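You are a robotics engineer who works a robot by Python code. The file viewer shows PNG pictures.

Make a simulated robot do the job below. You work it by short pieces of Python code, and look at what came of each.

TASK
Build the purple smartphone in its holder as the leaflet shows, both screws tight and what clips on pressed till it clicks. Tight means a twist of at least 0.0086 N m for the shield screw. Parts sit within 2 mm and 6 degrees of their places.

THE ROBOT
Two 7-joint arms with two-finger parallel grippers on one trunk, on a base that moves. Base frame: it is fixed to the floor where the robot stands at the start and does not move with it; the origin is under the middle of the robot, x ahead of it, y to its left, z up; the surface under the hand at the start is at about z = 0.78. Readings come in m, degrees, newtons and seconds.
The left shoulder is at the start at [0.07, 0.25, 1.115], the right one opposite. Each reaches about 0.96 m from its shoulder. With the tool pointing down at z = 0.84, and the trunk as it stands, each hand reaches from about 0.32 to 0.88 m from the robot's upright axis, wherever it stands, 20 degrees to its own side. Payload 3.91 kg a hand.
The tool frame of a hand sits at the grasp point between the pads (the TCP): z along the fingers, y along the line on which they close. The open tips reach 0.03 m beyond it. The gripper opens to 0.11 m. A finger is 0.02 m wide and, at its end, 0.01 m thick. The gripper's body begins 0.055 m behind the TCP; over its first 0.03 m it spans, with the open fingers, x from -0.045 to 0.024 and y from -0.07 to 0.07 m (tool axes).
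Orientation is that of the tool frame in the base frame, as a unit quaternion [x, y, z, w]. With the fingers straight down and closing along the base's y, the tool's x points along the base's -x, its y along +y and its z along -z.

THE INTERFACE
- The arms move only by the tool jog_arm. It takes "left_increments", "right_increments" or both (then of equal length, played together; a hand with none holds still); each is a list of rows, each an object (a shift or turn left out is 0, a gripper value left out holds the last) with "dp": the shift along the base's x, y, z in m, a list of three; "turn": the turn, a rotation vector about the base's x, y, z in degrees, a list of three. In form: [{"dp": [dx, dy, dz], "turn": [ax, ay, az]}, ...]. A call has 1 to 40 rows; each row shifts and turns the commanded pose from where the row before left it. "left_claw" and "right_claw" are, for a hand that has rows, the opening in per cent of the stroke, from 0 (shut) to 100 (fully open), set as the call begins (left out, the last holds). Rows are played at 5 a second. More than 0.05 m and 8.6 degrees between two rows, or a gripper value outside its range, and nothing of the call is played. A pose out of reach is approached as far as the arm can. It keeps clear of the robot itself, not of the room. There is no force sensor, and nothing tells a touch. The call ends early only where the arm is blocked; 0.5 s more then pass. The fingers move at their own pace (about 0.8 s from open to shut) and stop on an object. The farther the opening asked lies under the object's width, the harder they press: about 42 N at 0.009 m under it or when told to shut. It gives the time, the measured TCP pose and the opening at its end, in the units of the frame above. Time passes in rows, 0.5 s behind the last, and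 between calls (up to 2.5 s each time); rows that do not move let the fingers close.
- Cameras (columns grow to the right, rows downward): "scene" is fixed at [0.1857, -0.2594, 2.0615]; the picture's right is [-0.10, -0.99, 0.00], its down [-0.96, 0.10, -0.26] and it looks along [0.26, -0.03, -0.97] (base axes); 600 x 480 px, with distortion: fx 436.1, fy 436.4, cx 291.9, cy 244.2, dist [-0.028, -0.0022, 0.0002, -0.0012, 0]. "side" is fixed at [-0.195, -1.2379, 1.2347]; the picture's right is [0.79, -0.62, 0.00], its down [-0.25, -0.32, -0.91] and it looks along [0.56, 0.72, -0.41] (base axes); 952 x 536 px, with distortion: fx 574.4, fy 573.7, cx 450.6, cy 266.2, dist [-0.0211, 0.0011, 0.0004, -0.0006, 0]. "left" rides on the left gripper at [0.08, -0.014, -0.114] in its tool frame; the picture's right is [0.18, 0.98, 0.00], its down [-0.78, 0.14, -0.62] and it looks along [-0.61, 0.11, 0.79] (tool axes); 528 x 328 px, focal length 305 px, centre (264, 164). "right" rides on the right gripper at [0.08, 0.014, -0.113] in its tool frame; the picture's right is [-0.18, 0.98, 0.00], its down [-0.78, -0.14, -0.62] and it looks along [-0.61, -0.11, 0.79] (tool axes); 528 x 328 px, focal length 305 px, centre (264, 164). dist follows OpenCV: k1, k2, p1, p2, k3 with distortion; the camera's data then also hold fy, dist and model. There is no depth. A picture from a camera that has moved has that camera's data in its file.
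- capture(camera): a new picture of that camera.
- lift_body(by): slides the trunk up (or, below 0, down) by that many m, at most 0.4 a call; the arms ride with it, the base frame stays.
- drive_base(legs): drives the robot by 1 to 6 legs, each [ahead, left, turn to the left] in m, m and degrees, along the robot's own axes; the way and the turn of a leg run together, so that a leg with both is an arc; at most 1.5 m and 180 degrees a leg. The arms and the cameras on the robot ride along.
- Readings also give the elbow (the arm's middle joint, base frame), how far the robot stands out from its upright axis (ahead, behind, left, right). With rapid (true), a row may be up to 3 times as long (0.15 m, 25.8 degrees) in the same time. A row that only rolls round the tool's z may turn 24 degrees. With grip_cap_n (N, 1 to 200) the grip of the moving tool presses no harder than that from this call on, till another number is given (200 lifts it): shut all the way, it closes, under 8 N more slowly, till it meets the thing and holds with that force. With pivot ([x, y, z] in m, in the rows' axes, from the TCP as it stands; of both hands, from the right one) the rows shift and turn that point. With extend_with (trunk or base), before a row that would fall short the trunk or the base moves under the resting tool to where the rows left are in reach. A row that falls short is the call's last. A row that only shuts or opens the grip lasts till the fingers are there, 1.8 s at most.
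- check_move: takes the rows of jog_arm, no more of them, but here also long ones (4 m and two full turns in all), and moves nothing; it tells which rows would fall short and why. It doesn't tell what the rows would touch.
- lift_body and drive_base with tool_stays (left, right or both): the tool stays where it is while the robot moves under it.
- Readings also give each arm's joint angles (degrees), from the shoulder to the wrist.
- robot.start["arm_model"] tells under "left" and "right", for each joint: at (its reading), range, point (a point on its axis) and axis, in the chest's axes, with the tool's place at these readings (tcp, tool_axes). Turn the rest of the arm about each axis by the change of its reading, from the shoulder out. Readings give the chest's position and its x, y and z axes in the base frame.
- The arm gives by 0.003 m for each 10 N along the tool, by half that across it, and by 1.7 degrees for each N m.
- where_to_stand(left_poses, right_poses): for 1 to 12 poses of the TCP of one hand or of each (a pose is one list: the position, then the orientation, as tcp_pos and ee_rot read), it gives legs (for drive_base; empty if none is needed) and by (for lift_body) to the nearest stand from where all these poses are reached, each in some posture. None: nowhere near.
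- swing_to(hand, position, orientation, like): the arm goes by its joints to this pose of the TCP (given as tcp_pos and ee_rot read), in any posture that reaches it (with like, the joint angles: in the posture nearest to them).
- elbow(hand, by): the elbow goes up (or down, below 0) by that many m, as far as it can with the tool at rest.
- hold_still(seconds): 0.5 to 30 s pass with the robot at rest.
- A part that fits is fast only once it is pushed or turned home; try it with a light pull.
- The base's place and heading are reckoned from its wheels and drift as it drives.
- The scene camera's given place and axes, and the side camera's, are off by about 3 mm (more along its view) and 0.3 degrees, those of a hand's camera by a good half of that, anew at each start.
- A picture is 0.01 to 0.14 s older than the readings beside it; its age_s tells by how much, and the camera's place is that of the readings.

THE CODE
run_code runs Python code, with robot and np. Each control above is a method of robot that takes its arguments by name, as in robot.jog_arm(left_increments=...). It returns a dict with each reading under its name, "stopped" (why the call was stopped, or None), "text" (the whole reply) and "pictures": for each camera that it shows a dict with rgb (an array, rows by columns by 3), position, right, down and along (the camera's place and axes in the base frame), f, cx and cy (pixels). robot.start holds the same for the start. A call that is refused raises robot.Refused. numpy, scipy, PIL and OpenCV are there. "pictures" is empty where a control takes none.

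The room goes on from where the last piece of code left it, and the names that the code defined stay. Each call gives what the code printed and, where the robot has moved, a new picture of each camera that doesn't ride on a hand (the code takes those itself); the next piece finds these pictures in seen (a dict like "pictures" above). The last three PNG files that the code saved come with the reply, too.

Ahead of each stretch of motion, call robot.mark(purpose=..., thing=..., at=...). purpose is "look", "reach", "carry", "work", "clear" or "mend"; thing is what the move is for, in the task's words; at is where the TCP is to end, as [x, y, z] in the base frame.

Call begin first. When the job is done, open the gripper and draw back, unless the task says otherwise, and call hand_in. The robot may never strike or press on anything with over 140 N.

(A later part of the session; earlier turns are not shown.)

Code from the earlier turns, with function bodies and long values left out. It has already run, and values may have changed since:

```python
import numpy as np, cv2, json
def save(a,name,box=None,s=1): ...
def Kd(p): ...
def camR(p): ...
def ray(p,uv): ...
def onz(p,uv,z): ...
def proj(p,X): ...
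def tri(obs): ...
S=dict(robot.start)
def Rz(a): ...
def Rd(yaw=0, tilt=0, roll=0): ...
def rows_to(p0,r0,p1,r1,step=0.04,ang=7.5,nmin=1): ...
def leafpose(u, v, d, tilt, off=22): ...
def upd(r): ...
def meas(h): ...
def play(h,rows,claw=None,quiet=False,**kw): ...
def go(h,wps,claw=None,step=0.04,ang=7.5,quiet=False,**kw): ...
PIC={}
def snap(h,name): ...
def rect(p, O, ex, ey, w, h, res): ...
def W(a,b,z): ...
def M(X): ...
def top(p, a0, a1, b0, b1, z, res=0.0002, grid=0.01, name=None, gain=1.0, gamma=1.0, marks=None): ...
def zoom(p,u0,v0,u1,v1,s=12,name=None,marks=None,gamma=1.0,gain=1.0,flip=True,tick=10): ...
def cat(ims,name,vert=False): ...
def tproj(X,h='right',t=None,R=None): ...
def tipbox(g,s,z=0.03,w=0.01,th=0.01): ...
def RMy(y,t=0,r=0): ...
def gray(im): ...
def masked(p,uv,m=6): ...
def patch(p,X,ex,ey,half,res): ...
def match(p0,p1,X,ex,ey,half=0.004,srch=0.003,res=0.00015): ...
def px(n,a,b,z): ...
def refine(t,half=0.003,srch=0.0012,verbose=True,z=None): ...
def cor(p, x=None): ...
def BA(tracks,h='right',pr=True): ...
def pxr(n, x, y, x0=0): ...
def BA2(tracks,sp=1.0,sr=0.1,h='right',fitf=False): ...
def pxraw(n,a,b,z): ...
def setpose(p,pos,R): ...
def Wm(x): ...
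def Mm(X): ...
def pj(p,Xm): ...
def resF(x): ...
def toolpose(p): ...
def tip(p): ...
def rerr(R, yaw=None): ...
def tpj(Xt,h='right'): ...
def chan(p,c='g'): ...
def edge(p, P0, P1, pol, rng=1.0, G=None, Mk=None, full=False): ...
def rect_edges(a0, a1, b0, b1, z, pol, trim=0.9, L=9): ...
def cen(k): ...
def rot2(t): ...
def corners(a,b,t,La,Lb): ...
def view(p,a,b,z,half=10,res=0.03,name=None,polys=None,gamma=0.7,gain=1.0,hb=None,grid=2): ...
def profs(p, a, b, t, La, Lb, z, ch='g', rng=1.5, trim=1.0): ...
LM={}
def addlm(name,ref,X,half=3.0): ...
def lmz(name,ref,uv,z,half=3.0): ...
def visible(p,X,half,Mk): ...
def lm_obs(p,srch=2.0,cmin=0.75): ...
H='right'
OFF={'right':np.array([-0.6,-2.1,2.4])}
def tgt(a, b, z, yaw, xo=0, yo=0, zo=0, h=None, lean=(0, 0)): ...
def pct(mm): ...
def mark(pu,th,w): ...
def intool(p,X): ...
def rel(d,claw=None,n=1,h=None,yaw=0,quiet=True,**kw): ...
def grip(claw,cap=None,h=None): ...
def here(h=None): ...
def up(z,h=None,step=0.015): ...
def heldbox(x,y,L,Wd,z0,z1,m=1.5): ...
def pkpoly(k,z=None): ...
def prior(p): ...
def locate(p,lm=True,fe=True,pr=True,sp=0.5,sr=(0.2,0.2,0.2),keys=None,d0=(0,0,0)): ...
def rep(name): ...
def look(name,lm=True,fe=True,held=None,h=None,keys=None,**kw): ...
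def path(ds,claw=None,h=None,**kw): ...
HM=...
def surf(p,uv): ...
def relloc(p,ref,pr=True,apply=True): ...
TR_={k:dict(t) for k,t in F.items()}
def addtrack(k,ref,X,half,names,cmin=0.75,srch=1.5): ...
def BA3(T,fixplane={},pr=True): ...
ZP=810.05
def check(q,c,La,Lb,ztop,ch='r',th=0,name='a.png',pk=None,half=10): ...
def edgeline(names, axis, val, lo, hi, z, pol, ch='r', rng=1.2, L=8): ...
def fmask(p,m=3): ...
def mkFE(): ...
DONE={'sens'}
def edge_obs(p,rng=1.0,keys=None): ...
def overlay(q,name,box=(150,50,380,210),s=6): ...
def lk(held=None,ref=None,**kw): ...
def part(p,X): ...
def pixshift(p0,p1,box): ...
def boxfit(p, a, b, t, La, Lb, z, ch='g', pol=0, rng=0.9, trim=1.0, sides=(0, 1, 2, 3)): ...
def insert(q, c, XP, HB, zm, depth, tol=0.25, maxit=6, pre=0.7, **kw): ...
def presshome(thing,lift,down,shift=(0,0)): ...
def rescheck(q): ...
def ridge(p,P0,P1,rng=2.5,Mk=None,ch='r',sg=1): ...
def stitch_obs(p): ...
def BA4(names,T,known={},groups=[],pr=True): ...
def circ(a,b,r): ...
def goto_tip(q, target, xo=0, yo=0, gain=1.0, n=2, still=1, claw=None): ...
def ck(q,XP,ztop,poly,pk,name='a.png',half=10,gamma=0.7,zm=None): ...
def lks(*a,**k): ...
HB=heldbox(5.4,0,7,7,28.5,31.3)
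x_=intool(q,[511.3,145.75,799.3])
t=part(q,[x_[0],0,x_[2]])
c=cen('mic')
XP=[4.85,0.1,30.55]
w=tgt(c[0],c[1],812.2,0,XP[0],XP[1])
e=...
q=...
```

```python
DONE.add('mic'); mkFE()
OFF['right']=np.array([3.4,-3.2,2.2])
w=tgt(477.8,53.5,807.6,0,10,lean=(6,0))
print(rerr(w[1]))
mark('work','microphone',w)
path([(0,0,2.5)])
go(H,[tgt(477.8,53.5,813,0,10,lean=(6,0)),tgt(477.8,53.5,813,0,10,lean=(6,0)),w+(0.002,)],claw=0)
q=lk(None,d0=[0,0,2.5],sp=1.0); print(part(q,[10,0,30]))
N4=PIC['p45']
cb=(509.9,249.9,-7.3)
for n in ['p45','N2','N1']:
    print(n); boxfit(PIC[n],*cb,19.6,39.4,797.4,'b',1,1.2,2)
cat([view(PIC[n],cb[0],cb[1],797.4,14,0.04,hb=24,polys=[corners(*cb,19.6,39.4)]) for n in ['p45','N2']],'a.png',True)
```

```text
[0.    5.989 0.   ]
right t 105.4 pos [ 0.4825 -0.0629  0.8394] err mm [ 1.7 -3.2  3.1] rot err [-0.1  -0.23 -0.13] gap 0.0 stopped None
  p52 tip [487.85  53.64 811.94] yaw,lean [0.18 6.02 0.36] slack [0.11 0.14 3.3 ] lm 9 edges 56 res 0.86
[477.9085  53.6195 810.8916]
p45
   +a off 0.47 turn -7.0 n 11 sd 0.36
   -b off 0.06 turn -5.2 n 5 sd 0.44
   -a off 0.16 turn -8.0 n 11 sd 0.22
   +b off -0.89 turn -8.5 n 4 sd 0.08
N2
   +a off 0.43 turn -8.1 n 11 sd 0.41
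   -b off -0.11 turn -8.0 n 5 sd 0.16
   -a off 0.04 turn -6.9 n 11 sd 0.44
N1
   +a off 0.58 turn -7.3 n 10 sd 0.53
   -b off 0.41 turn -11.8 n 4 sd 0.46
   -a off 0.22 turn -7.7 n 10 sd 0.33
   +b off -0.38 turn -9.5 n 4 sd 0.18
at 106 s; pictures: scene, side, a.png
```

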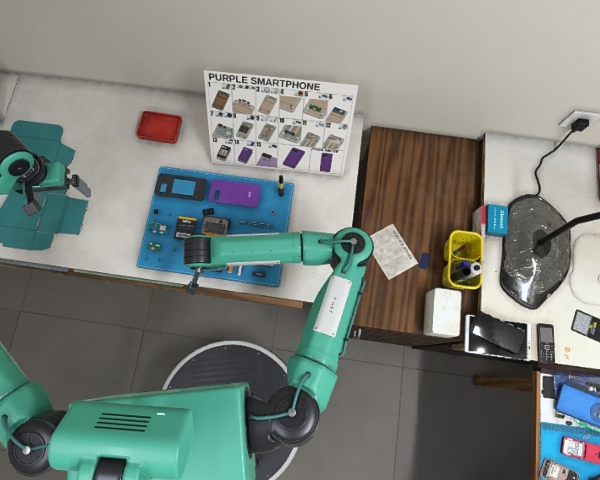

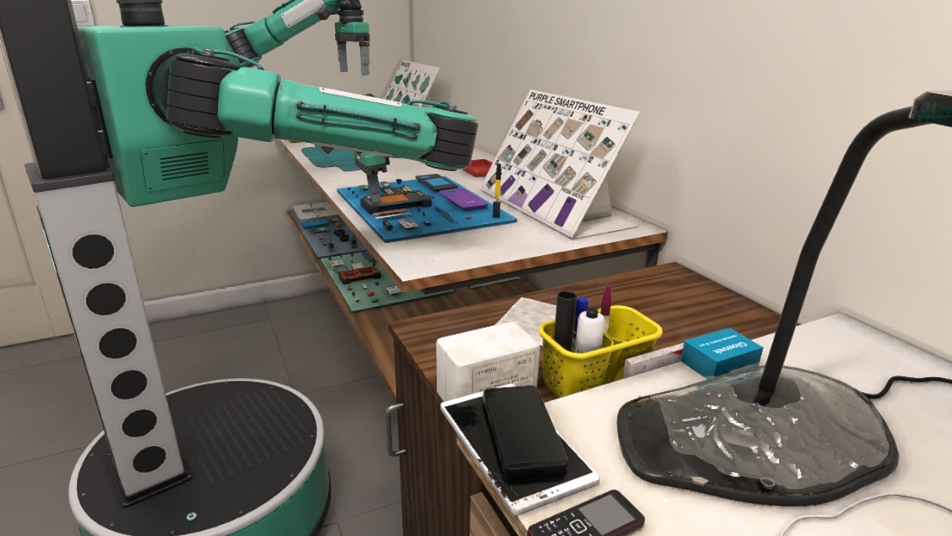

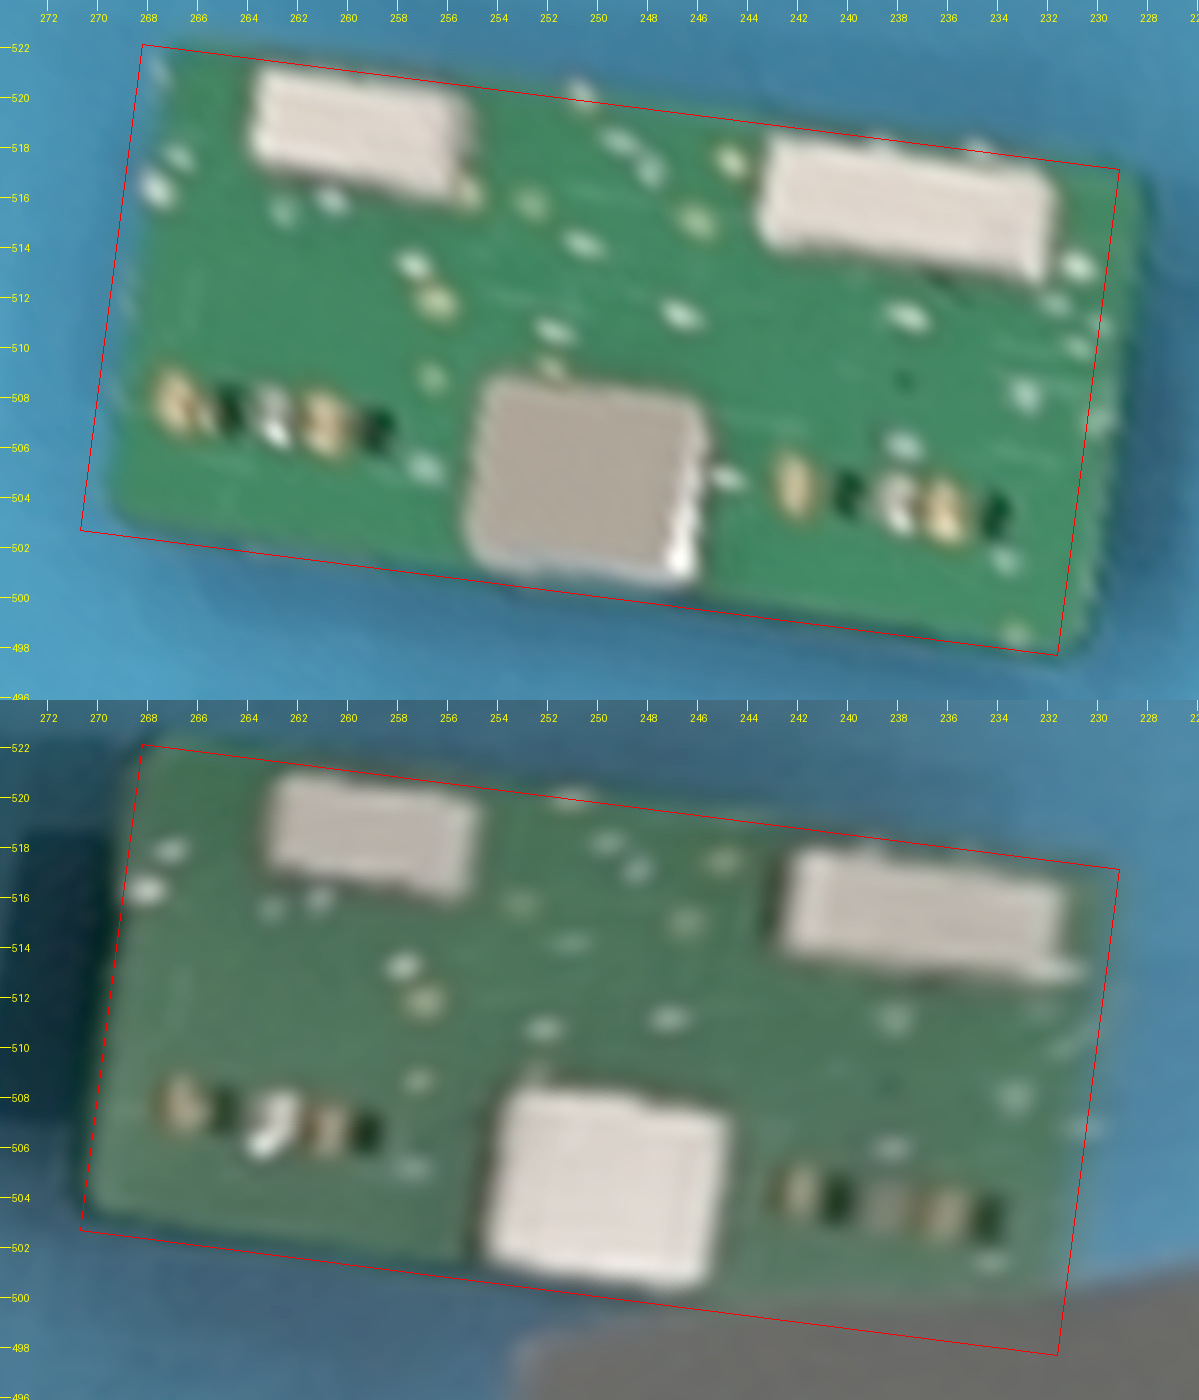

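```python
import inspect
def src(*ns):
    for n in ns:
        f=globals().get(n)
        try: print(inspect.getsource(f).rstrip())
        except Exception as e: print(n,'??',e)
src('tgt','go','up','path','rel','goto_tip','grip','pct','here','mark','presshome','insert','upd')
```

```text
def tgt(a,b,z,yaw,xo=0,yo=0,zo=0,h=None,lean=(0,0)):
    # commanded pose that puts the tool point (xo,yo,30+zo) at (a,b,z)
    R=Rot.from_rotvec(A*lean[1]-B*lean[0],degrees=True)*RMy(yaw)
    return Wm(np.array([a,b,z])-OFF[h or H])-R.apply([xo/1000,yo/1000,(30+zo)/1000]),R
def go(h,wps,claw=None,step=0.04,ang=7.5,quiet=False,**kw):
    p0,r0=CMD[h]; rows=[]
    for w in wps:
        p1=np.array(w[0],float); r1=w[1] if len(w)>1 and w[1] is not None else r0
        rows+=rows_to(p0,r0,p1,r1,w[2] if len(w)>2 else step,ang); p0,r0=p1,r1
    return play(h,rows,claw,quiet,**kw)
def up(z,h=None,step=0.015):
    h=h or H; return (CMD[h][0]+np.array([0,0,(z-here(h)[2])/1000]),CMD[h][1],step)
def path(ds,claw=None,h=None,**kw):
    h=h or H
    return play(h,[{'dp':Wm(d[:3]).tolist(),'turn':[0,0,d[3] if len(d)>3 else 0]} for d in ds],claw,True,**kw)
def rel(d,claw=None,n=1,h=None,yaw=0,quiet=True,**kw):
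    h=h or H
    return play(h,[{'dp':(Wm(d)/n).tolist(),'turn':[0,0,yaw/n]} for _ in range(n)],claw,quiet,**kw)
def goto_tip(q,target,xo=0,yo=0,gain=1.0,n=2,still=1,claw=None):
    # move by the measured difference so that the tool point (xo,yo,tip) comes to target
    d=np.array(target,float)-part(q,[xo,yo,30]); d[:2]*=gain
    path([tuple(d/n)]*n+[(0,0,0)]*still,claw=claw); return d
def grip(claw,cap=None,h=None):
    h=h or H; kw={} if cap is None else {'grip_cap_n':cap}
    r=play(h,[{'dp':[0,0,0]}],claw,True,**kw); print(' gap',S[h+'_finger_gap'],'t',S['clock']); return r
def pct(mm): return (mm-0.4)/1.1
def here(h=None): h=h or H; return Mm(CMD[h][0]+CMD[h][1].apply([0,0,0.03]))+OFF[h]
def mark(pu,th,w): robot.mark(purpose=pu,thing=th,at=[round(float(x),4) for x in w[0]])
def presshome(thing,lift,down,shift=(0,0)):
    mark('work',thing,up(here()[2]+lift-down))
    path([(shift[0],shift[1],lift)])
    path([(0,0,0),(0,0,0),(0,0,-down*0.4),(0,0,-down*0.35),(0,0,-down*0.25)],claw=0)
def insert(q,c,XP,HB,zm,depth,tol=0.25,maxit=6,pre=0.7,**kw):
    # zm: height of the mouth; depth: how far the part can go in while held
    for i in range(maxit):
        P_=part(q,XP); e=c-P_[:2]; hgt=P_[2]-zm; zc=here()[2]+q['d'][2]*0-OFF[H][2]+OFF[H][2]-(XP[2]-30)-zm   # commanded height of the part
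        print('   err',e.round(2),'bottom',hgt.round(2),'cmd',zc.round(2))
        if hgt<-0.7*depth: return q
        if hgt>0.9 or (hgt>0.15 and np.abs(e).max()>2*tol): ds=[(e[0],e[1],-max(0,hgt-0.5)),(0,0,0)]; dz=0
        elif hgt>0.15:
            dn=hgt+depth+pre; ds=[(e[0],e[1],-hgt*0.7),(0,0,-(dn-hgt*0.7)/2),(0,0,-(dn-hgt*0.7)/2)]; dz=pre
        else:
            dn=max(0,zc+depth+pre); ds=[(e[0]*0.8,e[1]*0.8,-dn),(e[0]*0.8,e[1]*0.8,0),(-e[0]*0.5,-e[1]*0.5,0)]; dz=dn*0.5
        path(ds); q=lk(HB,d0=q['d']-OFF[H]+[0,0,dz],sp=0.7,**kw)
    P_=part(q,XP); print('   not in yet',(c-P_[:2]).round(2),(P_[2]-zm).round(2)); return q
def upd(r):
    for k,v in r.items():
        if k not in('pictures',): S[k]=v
at 106 s; pictures: none, as the robot has not moved
```

```python
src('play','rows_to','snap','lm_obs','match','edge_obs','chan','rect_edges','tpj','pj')
print({n:(tip(p).round(0).tolist(),rerr(toolpose(p)[1]).round(0).tolist()) for n,p in PIC.items() if n[0] in 'MSN'})
print(LM['cusb'],LM['cc1'],LM['cc2'],LM['cres'], HM)
import os; print([f for f in os.listdir('.') if f.endswith('png')])
sc=robot.capture(camera='scene')['pictures']['scene']; save(sc['rgb'],'a.png',box=(150,60,480,300),s=3)
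```

```text
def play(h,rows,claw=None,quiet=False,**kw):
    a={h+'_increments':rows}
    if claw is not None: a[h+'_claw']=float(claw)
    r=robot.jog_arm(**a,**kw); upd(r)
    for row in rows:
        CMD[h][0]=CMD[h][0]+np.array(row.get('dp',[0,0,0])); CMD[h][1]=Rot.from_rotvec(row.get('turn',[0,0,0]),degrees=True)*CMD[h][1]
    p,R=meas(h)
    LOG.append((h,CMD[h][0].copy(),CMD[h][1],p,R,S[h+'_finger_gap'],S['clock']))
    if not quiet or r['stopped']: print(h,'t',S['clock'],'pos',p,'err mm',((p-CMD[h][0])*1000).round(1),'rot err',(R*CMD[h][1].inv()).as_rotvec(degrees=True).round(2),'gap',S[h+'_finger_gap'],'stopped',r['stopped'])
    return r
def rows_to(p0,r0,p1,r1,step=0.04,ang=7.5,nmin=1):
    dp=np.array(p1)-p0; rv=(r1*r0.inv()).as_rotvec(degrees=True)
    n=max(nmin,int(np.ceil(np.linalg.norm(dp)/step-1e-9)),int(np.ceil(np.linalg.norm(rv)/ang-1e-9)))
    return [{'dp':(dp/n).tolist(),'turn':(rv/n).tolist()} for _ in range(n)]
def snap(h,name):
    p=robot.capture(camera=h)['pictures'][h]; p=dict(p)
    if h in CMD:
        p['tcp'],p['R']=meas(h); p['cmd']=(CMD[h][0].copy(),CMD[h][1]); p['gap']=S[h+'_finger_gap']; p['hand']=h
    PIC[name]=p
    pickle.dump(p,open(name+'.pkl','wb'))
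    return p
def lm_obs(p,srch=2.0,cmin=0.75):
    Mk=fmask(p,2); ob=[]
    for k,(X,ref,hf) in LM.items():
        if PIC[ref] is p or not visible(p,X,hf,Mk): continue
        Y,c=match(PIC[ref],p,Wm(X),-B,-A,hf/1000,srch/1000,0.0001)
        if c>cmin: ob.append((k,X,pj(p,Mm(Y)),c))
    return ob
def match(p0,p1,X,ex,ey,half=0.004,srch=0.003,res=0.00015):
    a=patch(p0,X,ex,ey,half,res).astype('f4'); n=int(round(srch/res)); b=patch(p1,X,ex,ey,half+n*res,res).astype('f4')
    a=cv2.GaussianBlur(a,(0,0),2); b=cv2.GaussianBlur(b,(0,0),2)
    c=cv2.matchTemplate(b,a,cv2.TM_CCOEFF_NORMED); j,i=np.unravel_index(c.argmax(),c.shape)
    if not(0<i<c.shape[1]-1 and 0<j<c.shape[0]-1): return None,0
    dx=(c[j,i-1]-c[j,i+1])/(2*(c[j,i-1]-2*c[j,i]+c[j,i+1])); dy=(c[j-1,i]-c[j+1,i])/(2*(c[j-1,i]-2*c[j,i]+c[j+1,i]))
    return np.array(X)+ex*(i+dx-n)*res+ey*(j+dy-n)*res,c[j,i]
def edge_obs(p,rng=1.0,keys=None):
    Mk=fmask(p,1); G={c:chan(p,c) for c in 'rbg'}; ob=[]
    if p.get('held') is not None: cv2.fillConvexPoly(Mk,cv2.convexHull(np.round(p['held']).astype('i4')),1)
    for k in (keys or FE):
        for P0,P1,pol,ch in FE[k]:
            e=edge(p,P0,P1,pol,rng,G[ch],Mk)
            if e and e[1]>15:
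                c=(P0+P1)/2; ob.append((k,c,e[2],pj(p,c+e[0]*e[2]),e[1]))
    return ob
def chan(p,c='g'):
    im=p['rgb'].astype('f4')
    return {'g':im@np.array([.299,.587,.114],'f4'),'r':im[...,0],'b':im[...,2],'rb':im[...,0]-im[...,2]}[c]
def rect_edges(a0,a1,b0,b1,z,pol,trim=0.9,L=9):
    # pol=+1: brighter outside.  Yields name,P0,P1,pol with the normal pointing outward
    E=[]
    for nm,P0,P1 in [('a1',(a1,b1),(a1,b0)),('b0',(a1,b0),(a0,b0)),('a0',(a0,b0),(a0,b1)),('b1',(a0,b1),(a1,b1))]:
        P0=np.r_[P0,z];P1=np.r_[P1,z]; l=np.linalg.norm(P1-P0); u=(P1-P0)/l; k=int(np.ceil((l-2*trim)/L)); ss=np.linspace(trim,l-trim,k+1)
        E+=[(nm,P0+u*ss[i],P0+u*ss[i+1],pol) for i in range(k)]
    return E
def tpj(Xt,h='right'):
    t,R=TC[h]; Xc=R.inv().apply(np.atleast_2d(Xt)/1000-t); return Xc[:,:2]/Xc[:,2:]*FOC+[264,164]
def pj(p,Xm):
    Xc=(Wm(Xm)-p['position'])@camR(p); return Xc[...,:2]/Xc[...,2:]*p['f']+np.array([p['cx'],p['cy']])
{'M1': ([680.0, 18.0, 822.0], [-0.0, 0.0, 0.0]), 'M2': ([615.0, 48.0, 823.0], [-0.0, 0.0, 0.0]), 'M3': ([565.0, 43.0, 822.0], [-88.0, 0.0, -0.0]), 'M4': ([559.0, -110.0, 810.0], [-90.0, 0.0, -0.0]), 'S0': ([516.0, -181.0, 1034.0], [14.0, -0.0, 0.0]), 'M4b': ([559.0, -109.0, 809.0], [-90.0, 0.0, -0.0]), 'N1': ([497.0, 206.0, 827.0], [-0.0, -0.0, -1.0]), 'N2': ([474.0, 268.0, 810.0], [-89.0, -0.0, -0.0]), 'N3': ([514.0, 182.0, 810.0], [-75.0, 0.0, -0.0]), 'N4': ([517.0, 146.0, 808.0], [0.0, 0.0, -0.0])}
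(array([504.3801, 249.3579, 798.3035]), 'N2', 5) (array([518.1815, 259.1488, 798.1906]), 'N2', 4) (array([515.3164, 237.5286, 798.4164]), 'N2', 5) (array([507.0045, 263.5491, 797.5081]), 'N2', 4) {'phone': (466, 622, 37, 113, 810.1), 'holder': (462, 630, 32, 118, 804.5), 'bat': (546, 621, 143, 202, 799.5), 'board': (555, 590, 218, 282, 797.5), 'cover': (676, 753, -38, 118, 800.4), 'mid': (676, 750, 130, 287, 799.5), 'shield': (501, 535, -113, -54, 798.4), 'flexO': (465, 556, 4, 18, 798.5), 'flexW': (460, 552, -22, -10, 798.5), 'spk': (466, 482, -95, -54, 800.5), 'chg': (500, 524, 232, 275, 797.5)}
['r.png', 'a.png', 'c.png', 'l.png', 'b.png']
at 106 s; pictures: a.png
```

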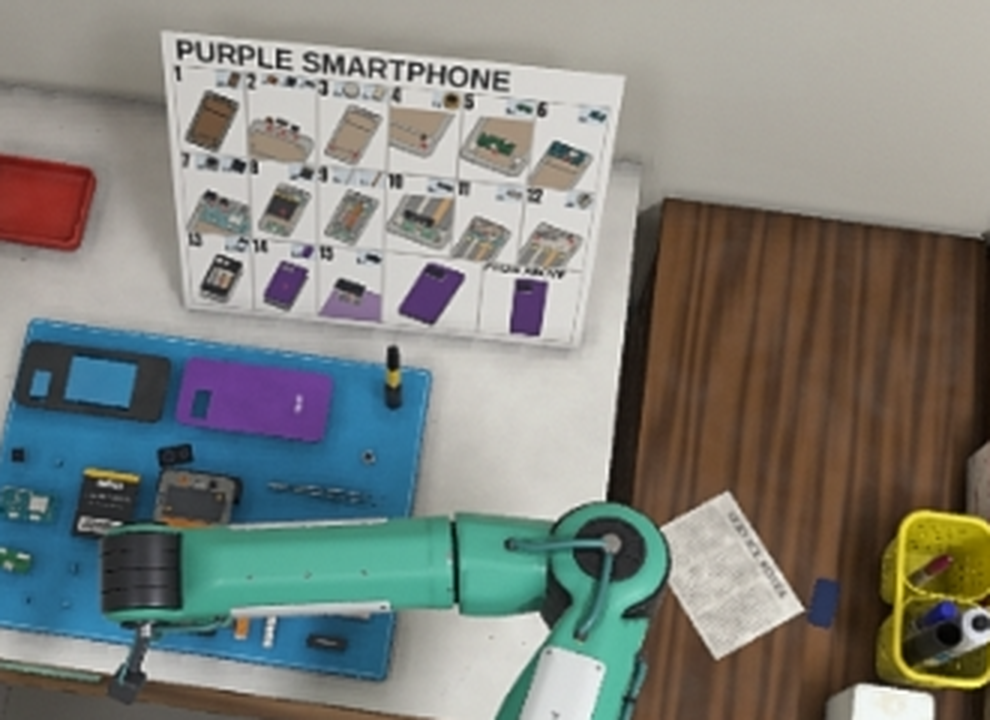

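```python
ims=[view(PIC[n],510,250,797.3,24,0.09,hb=28,grid=5) for n in('N1','N2')]
cat(ims,'a.png')
p=PIC['p52']
print([ (n,tip(PIC[n]).round(0)) for n in PIC if n[0]=='p' and n[1:].isdigit()][-14:])
view(PIC['M3'],490,76,ZP,26,0.08,'b.png',[pkpoly('chg')[:,:2]],hb=42,grid=5)
save(PIC['N2']['rgb'],'c.png',s=2)
```

```text
[('p39', array([488.,  95., 811.])), ('p40', array([488.,  96., 810.])), ('p41', array([488.,  95., 810.])), ('p42', array([488.,  96., 812.])), ('p43', array([517., 146., 808.])), ('p44', array([517., 146., 808.])), ('p45', array([517., 146., 807.])), ('p46', array([517., 146., 799.])), ('p47', array([516., 146., 797.])), ('p48', array([485.,  50., 812.])), ('p49', array([485.,  50., 812.])), ('p50', array([485.,  50., 812.])), ('p51', array([484.,  50., 812.])), ('p52', array([488.,  54., 812.]))]
at 106 s; pictures: a.png, b.png, c.png
```

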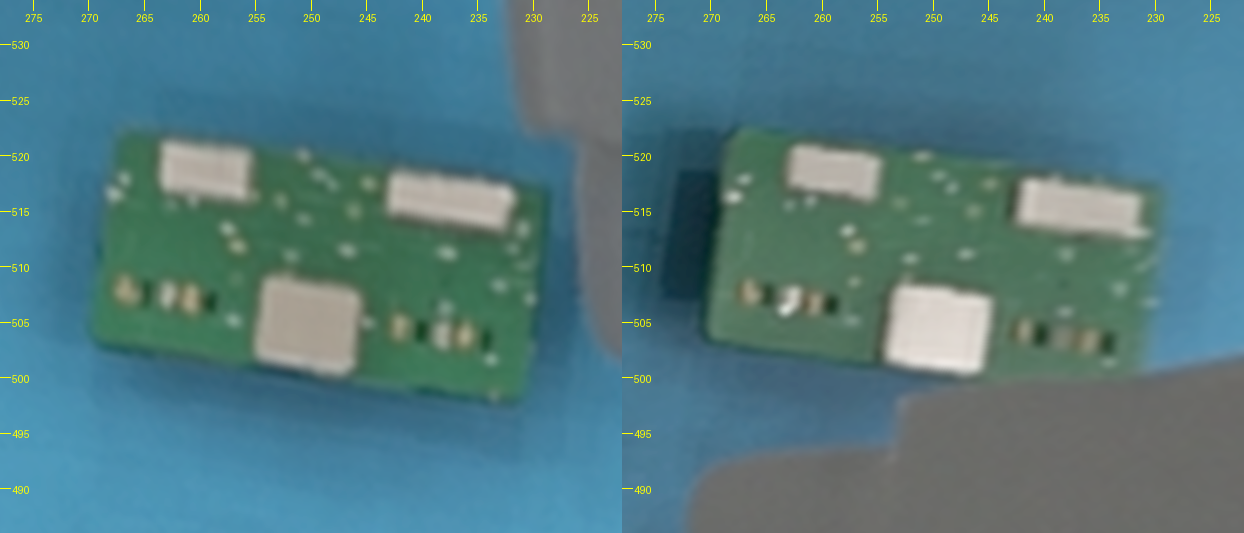

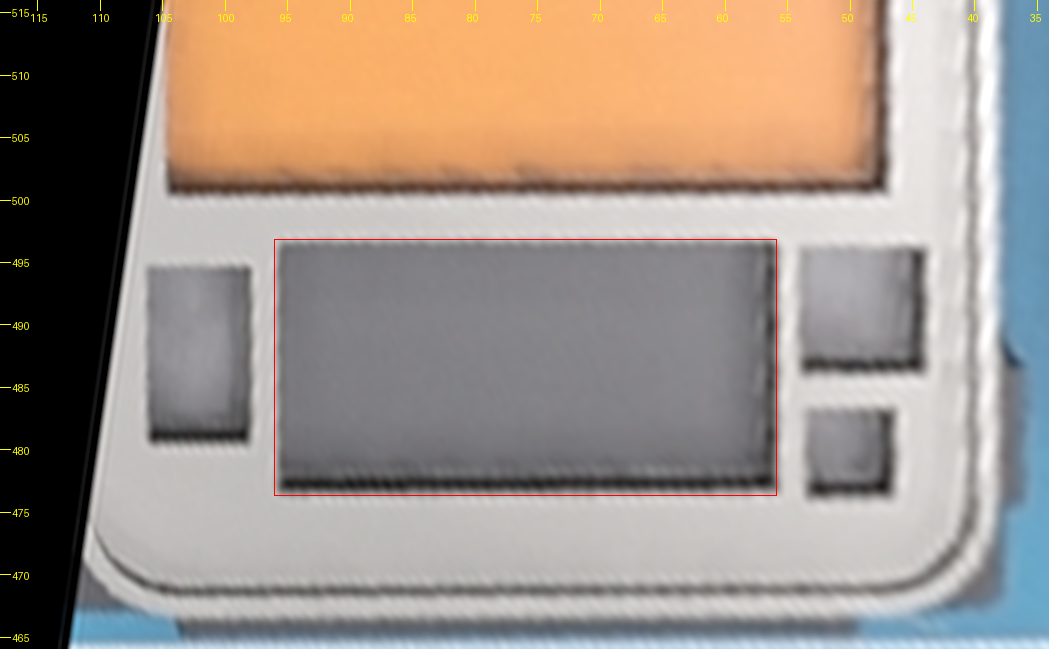

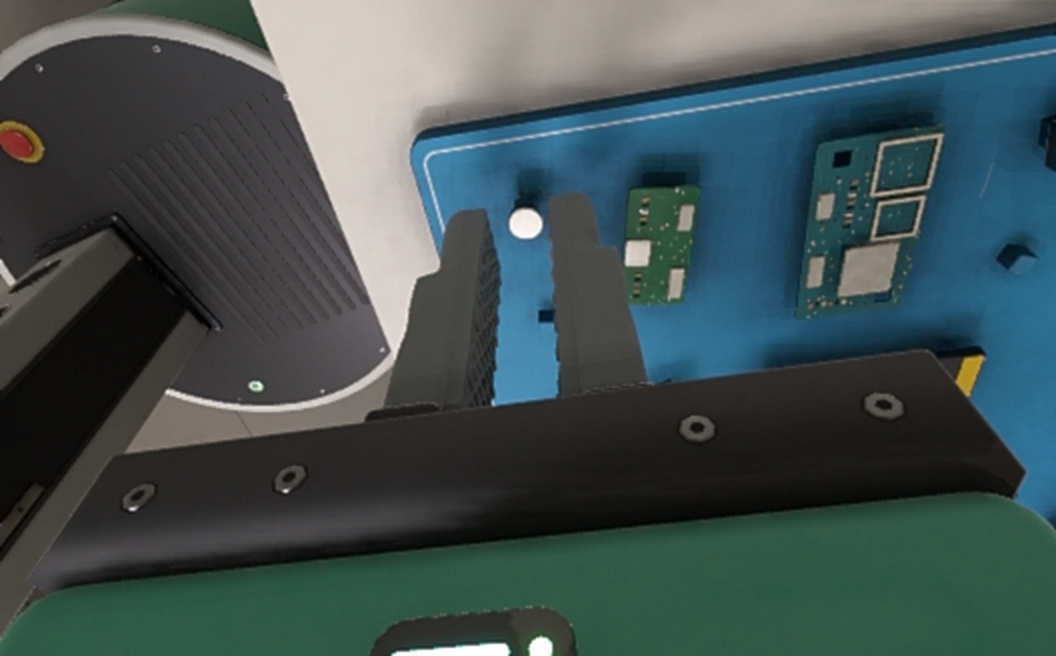

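```python
robot.mark(purpose='clear',thing='microphone',at=[round(float(x),4) for x in up(826)[0]])
path([(0,0,6),(0,2,9)])
w=tgt(510.1,249.6,806,-97.7)
mark('reach','charging board',tgt(510.1,249.6,796.3,-97.7))
go(H,[tgt(508,232,826,-90),w+(0.015,)],claw=pct(29),grip_cap_n=7)
q=lks(fe=False,sp=1.0)
print(S['right_elbow'] if 'right_elbow' in S else [k for k in S])
save(q['rgb'],'a.png',s=2)
view(q,510,250,797.3,18,0.06,'b.png',[corners(510.1,249.6,-7.7,19.6,39.4)],hb=28)
print([l[0] for l in q['lo']])
```

```text
right t 109.7 pos [0.5538 0.1237 0.8337] err mm [ 1.4 -0.9 -0.1] rot err [-0.16  0.44  0.15] gap 0.0287 stopped None
  p53 tip [509.1  250.92 806.26] yaw,lean [-97.56  -0.06   0.05] slack [-1.    1.32  0.26] lm 10 edges 0 res 0.35
[0.4522, -0.2308, 0.991]
['cusb', 'cc1', 'cres', 'mhole', 'mc1', 'ms1', 'ms2', 'mres', 'mcan', 'bli']
at 110 s; pictures: scene, side, a.png, b.png
```

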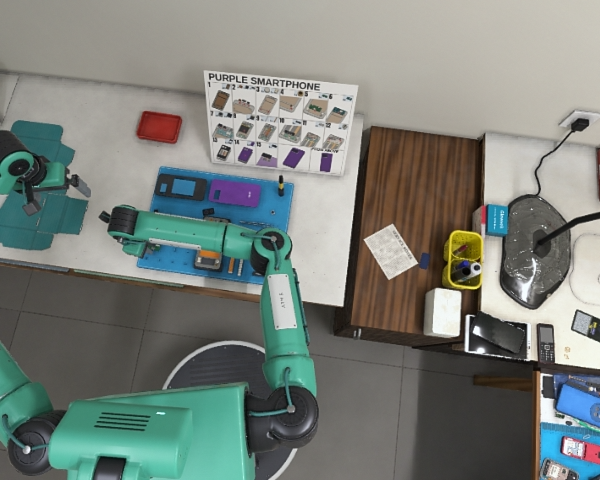

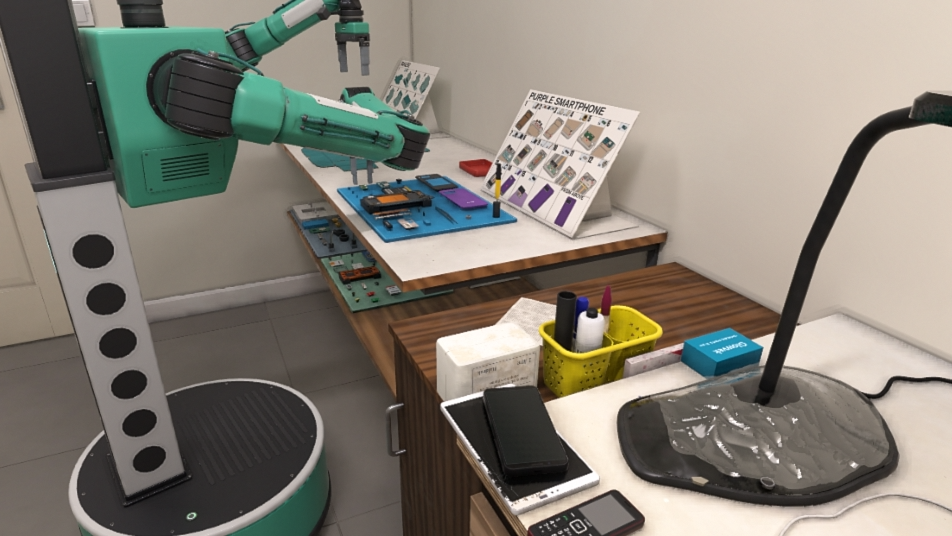

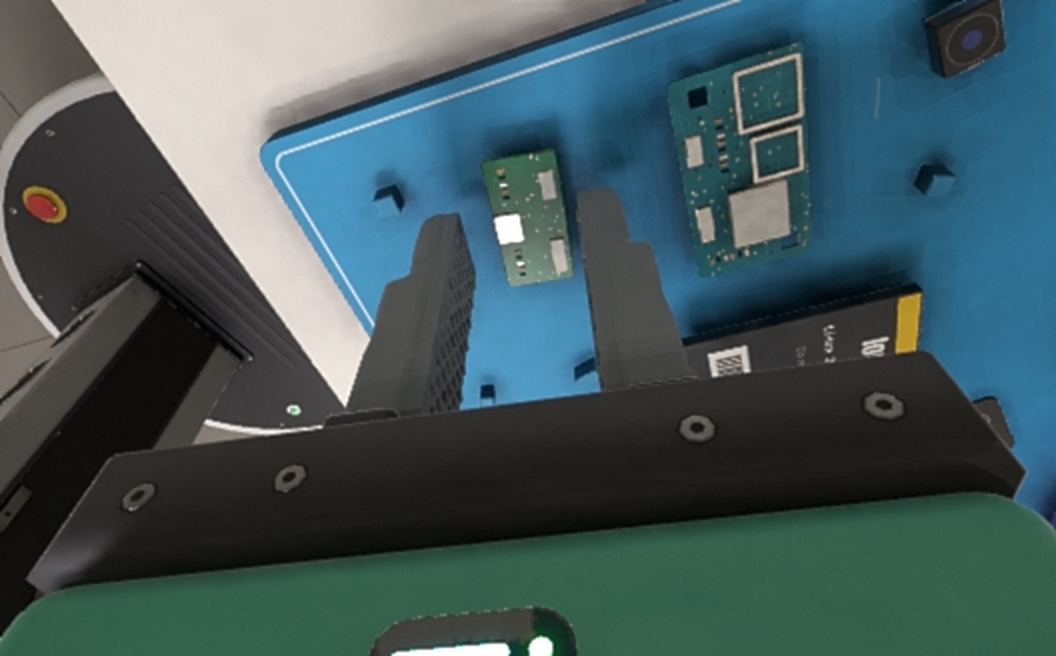

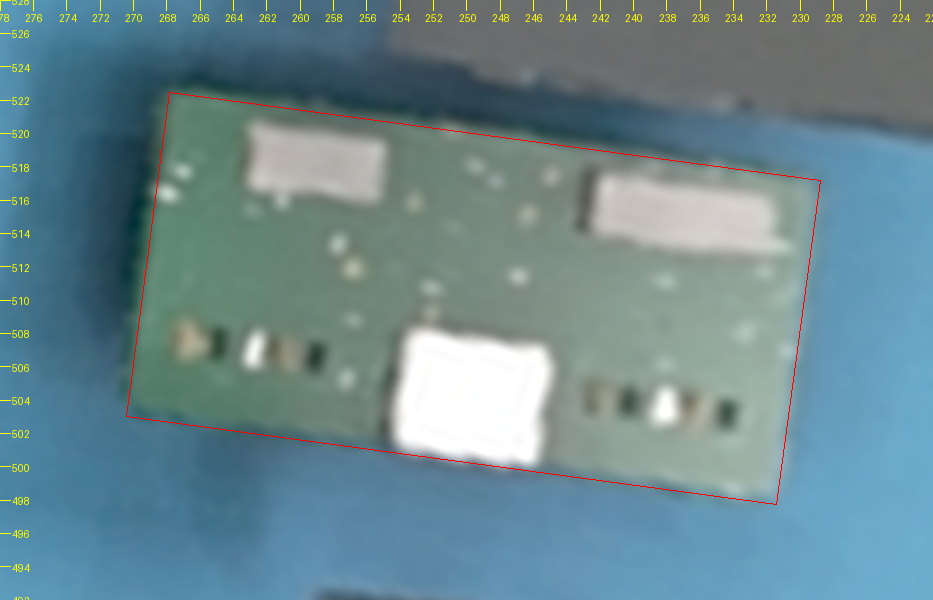

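```python
for n in('p53','N2','N1'):
    for ch in ('b','g'):
        print(n,ch); profs(PIC[n],510.1,249.6,-7.7,19.6,39.4,797.3,ch,rng=2)
a=zoom(q,232,66,296,150,9,gamma=0.6); b=zoom(PIC['N2'],300,84,360,160,10,gamma=0.6)
uv=pj(PIC['N1'],np.array([510.1,249.6,797.3])).astype(int); c=zoom(PIC['N1'],uv[0]-45,uv[1]-30,uv[0]+45,uv[1]+30,12,'b.png',gamma=0.6)
cat([a,b],'a.png')
print({k:list(v) for k,v in TR_.items()})
```

```text
p53 b
   +a slope 0.03 [(-1.34, -41), (0.19, -43), (1.24, 18)]
   -b slope -0.66 [(-1.01, 15), (-0.11, -9), (0.85, 19)]
   -a slope -0.16 [(-0.44, -48), (0.49, 21)]
   +b slope 0.40 [(0.01, -42), (1.45, 14)]
p53 g
   +a slope 0.03 [(-1.34, -42), (0.19, -59)]
   -b slope -0.66 [(-0.08, -35)]
   -a slope -0.16 [(-0.41, -72)]
   +b slope 0.40 [(0.07, -55)]
N2 b
   +a slope -0.28 [(-0.98, -42), (0.55, 19)]
   -b slope -0.73 [(-0.29, 27)]
   -a slope 0.15 [(-0.65, -38), (0.37, 18)]
   +b slope 0.48 [(0.16, -37), (1.33, 9)]
N2 g
   +a slope -0.28 [(-0.92, -49)]
   -b slope -0.73 [(-1.88, -7), (-0.38, 8)]
   -a slope 0.15 [(-0.62, -48)]
   +b slope 0.48 [(0.22, -48)]
N1 b
   +a slope -0.56 [(-1.82, 7), (-0.62, -24), (0.79, 21)]
   -b slope 0.11 [(-0.53, 7), (0.76, 24)]
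   -a slope 0.45 [(-1.61, 9), (-0.62, -15), (0.55, 31)]
   +b slope -0.34 [(0.1, 24)]
N1 g
   +a slope -0.56 [(-0.5, -39)]
   -b slope 0.11 [(0.07, -16), (0.85, 4)]
   -a slope 0.45 [(-0.53, -32), (0.61, 12)]
   +b slope -0.34 [(-1.76, 2), (-0.41, -6), (0.91, 2)]
{'bossR': ['M2', 'M3', 's3', 's9', 's12'], 'fcam': ['M1', 'M2', 'M3'], 'scam': ['M1', 'M2', 'M4', 'S0', 's1', 's2'], 'speck': ['M2', 'M4', 's1', 's2'], 'ear': ['M1', 'M3'], 'scr': ['M1', 'M2'], 'pk': ['M2', 'M3'], 'lcd': ['M3', 'S0'], 'lark': ['M3', 'S0'], 'sh1': ['M4', 'S0', 's1', 's2'], 'sh2': ['M4', 'S0', 's3', 's9', 's12'], 'sens': ['M4', 'S0', 's1'], 'scr2': ['M4', 'M2', 'S0', 's3', 's9', 's12'], 'scr3': ['M2', 'S0', 's9'], 'lens2': ['M2', 'M1', 'S0', 's3', 's9', 's12'], 'lens1': ['M2', 'S0', 's3', 's9', 's12'], 'bossL': ['M2', 'S0'], 'pkc': ['M2', 'M3'], 'blk': ['M4', 'S0'], 'bar1': ['M4', 's1', 's2'], 'bar2': ['M4', 's1', 's2'], 'scrA': ['M2'], 'scrB': ['M2'], 'ion': ['M2', 's3', 's9', 's12'], 'mah': ['M2', 's3', 's9', 's12'], 'c1': ['M3', 'M2', 's3', 's9', 's12'], 'c2': ['M3', 's3', 's9', 's12'], 'c3': ['M3', 's3', 's9', 's12'], 'c4': ['M3', 's3', 's9', 's12'], 'c5': ['M3'], 'c6': ['M3', 's3', 's9', 's12'], 'cusb': ['N2', 'N1'], 'cc1': ['N2', 'N1'], 'cc2': ['N2', 'N1'], 'cres': ['N2', 'N1'], 'mhole': ['N2', 'N1', 's12'], 'mc1': ['N2', 'N1', 's12', 'p11'], 'ms1': ['N2', 's12'], 'ms2': ['N2', 's12', 'p11'], 'mres': ['N2', 'N1', 's12', 'p11'], 'mcan': ['N2', 's12', 'p11'], 'mic': ['N1'], 'post1': ['N3', 'N1'], 'post2': ['N3'], 'spk2': ['N1', 'N3'], 'scr4': ['N1', 'N3'], 'bbar': ['N3', 's12', 'p11'], 'bion': ['N3', 's12', 'p11'], 'bli': ['N3', 's12', 'p11']}
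at 110 s; pictures: b.png, a.png
```

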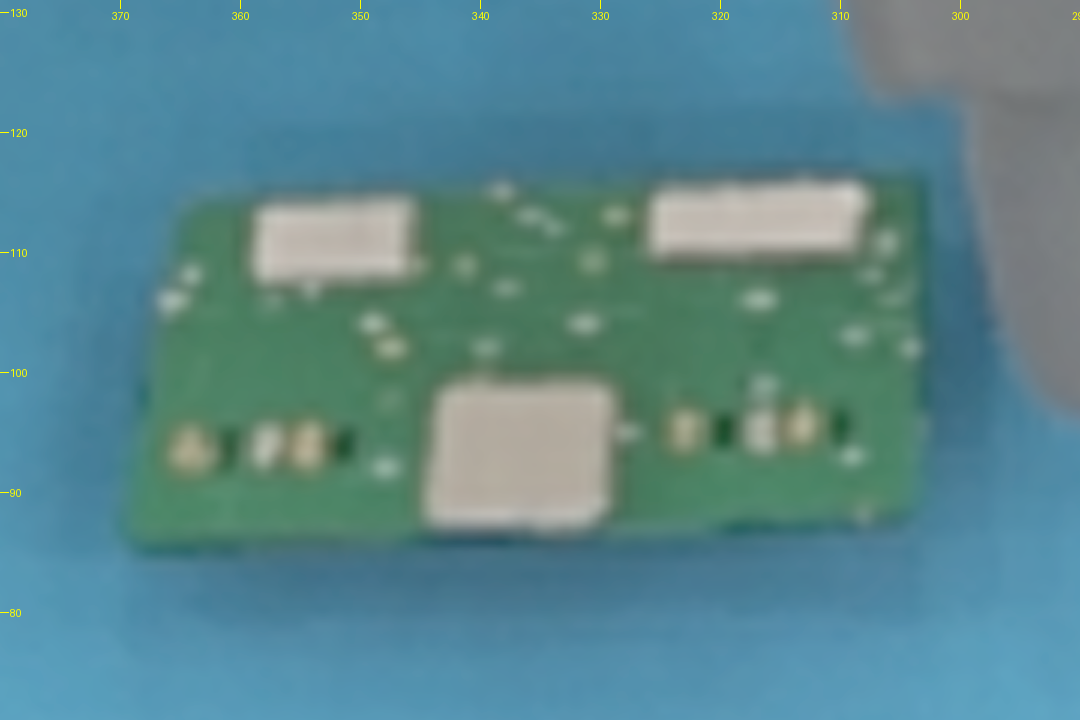

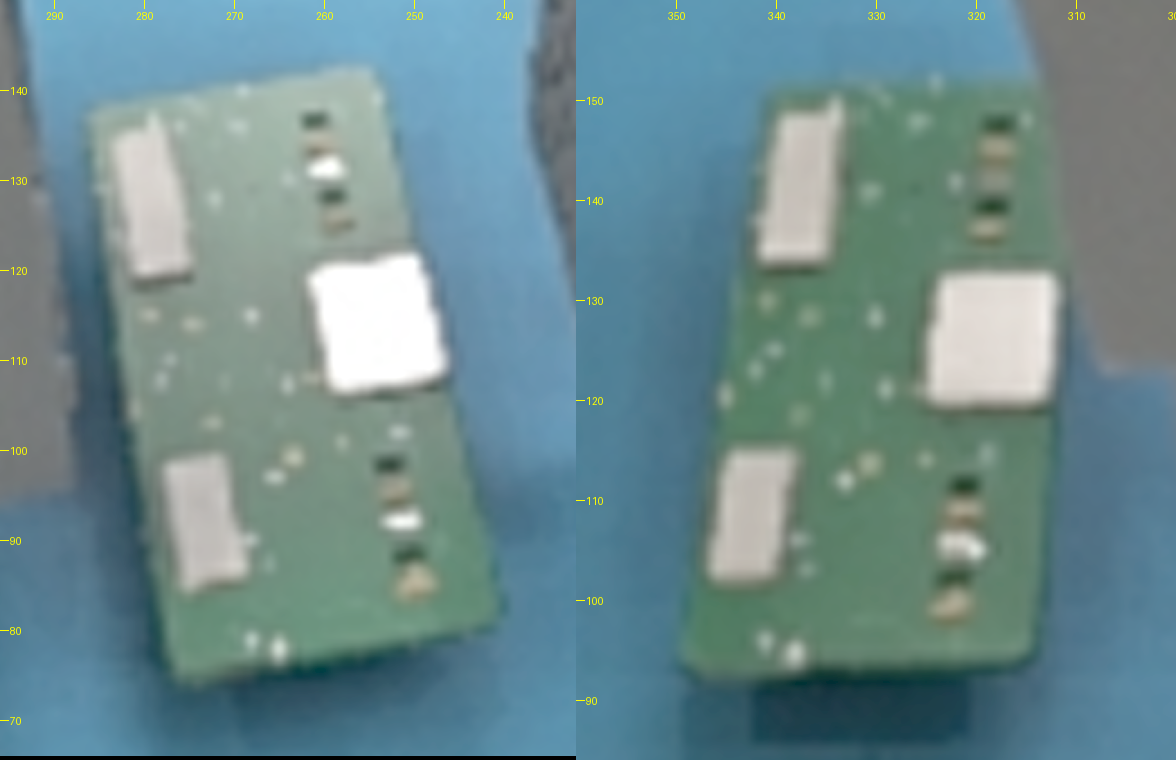

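```python
names=['N1','N2','p53','N3']
for k,X,hf in [('cs1',(512.3,257.4,797.3),2.2),('cs2',(517.8,248.8,797.3),2.2),('cs3',(511.4,246.8,797.3),1.6),('cs4',(511.1,238.2,797.3),1.5),('cs5',(505.3,257.3,797.3),1.2)]:
    addtrack(k,'N2',X,hf,names,cmin=0.6)
for k in ['cusb','cc1','cc2','cres','mhole','mc1','ms1','ms2','mres','mcan','bli','bion','bbar']:
    X,ref,hf=LM[k]; addtrack(k,ref,X,hf,names)
view(q,570,248,797.4,22,0.07,'a.png',hb=36); 
Xs,st_=BA4(names+['s12','p11'],TR_)
```

```text
cs1 ['N2', 'N1', 'p53']; cs2 ['N2', 'N1', 'p53']; cs3 ['N2', 'N1', 'p53']; cs4 ['N2', 'N1', 'p53']; cs5 ['N2', 'N1', 'p53']; cusb ['N2', 'N1', 'p53']; cc1 ['N2', 'N1', 'p53']; cc2 ['N2', 'N1']; cres ['N2', 'N1', 'p53']; mhole ['N2', 'N1', 's12', 'p53']; mc1 ['N2', 'N1', 's12', 'p11', 'p53']; ms1 ['N2', 's12', 'p53']; ms2 ['N2', 's12', 'p11', 'p53']; mres ['N2', 'N1', 's12', 'p11', 'p53']; mcan ['N2', 's12', 'p11', 'p53']; bli ['N3', 's12', 'p11', 'p53']; bion ['N3', 's12', 'p11']; bbar ['N3', 's12', 'p11']; N1 [ 0.04  0.97 -0.92 -0.56  0.01 -0.11] 20 tip [497.04 205.97 827.08]
N2 [ 0.48 -1.46 -0.1  -0.03  0.35  0.68] 12 tip [473.98 267.54 809.9 ]
p53 [-0.96  1.12 -0.27 -0.05 -0.12  0.18] 11 tip [509.14 250.72 805.73]
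N3 [ 0.55  0.09 -0.72 -0.32  0.01 -0.16] 11 tip [513.84 182.26 810.28]
s12 [ 0.75  0.36 -0.16 -0.21 -0.03 -0.03] 3 tip [603.35  91.42 821.24]
p11 [-0.02  0.26  3.29 -0.09  0.25 -0.07] 2 tip [608.42  75.75 810.56]
stitch {'L': np.float64(286.26), 'N': np.float64(448.39)} cost 88.1 492
cusb [504.51 249.32 798.09] 0.3 3 | cc1 [518.11 259.14 798.2 ] 0.3 3 | cc2 [515.51 237.39 798.33] 0.1 2 | cres [507.25 263.41 797.43] 0.2 3 | mhole [559.12 270.04 797.32] 0.3 4 | mc1 [556.85 256.38 797.9 ] 0.1 5 | ms1 [576.2  265.   798.76] 0.1 3 | ms2 [577.04 248.99 798.67] 0.1 4 | mres [563.4  255.84 797.4 ] 0.1 5 | mcan [571.21 233.28 799.69] 0.5 4 | post1 [473.58 226.65 796.7 ] 0.0 2 | spk2 [467.7  179.7  788.91] 0.1 2 | scr4 [450.44 122.57 788.91] 0.2 2 | bbar [556.34 184.27 800.28] 0.0 3 | bion [600.66 165.54 800.24] 0.0 3 | bli [587.17 185.07 800.23] 0.1 4 | cs1 [512.48 257.25 797.02] 0.1 3 | cs2 [517.92 248.65 797.07] 0.2 3 | cs3 [511.74 246.52 796.97] 0.3 3 | cs4 [511.26 238.   796.97] 0.1 3 | cs5 [505.52 256.95 796.78] 0.1 3 |
at 110 s; pictures: a.png
```

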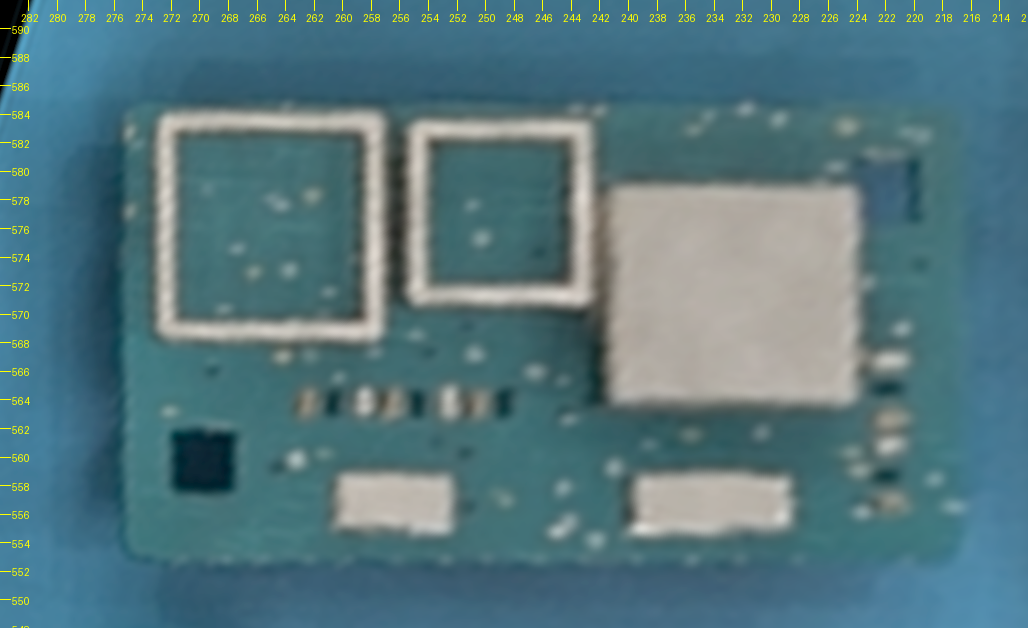

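```python
for k in ['cusb','cc1','cc2','cres','mhole','mc1','ms1','ms2','mres','mcan','bli','bion','bbar']:
    X,ref,hf=LM[k]
    if k in Xs and ref in TR_[k] : LM[k]=(Xs[k],ref,hf)
addlm('cs1','p53',Xs['cs1'],2.5); addlm('cs2','p53',Xs['cs2'],2.2)
addlm('mbs1','p53',(576.2,265,798.7),8); addlm('mlow','p53',(557,244.5,797.3),3)
profs(q,510.2,249.5,-7.7,19.5,39.4,797.0,'g'); boxfit(q,510.2,249.5,-7.7,19.5,39.4,797.0,'b',pol=0,rng=0.7)
OFF[H]=q['d'].copy(); print(OFF)
d=goto_tip(q,[510.2,249.5,795.9],n=2,claw=pct(24)); print(d)
q=lks(fe=False,sp=0.7)
print([l[0] for l in q['lo']])
view(q,510,250,797.0,18,0.06,'b.png',[corners(510.2,249.5,-7.7,19.5,39.4)],hb=28); overlay(q,'a.png',(190,50,340,170),7)
```

```text
+a slope 0.03 [(-1.26, -42), (0.24, -59)]
   -b slope -0.66 [(-0.09, -36)]
   -a slope -0.16 [(-0.39, -72)]
   +b slope 0.40 [(0.06, -55)]
   +a off 0.24 turn -8.3 n 11 sd 0.08
   -a off 0.11 turn -8.1 n 12 sd 0.28
   +b off 0.04 turn -9.4 n 4 sd 0.08
{'right': array([ 2.4443, -2.0831,  1.9331])}
[ 1.0557 -1.2169 -9.8331]
  p54 tip [509.85 248.98 795.97] yaw,lean [-97.58  -0.05  -0.04] slack [-0.35 -0.52  0.07] lm 10 edges 0 res 0.29
['cres', 'mhole', 'mc1', 'ms1', 'ms2', 'mres', 'mcan', 'cs1', 'mbs1', 'mlow']
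at 111 s; pictures: scene, side, b.png, a.png
```

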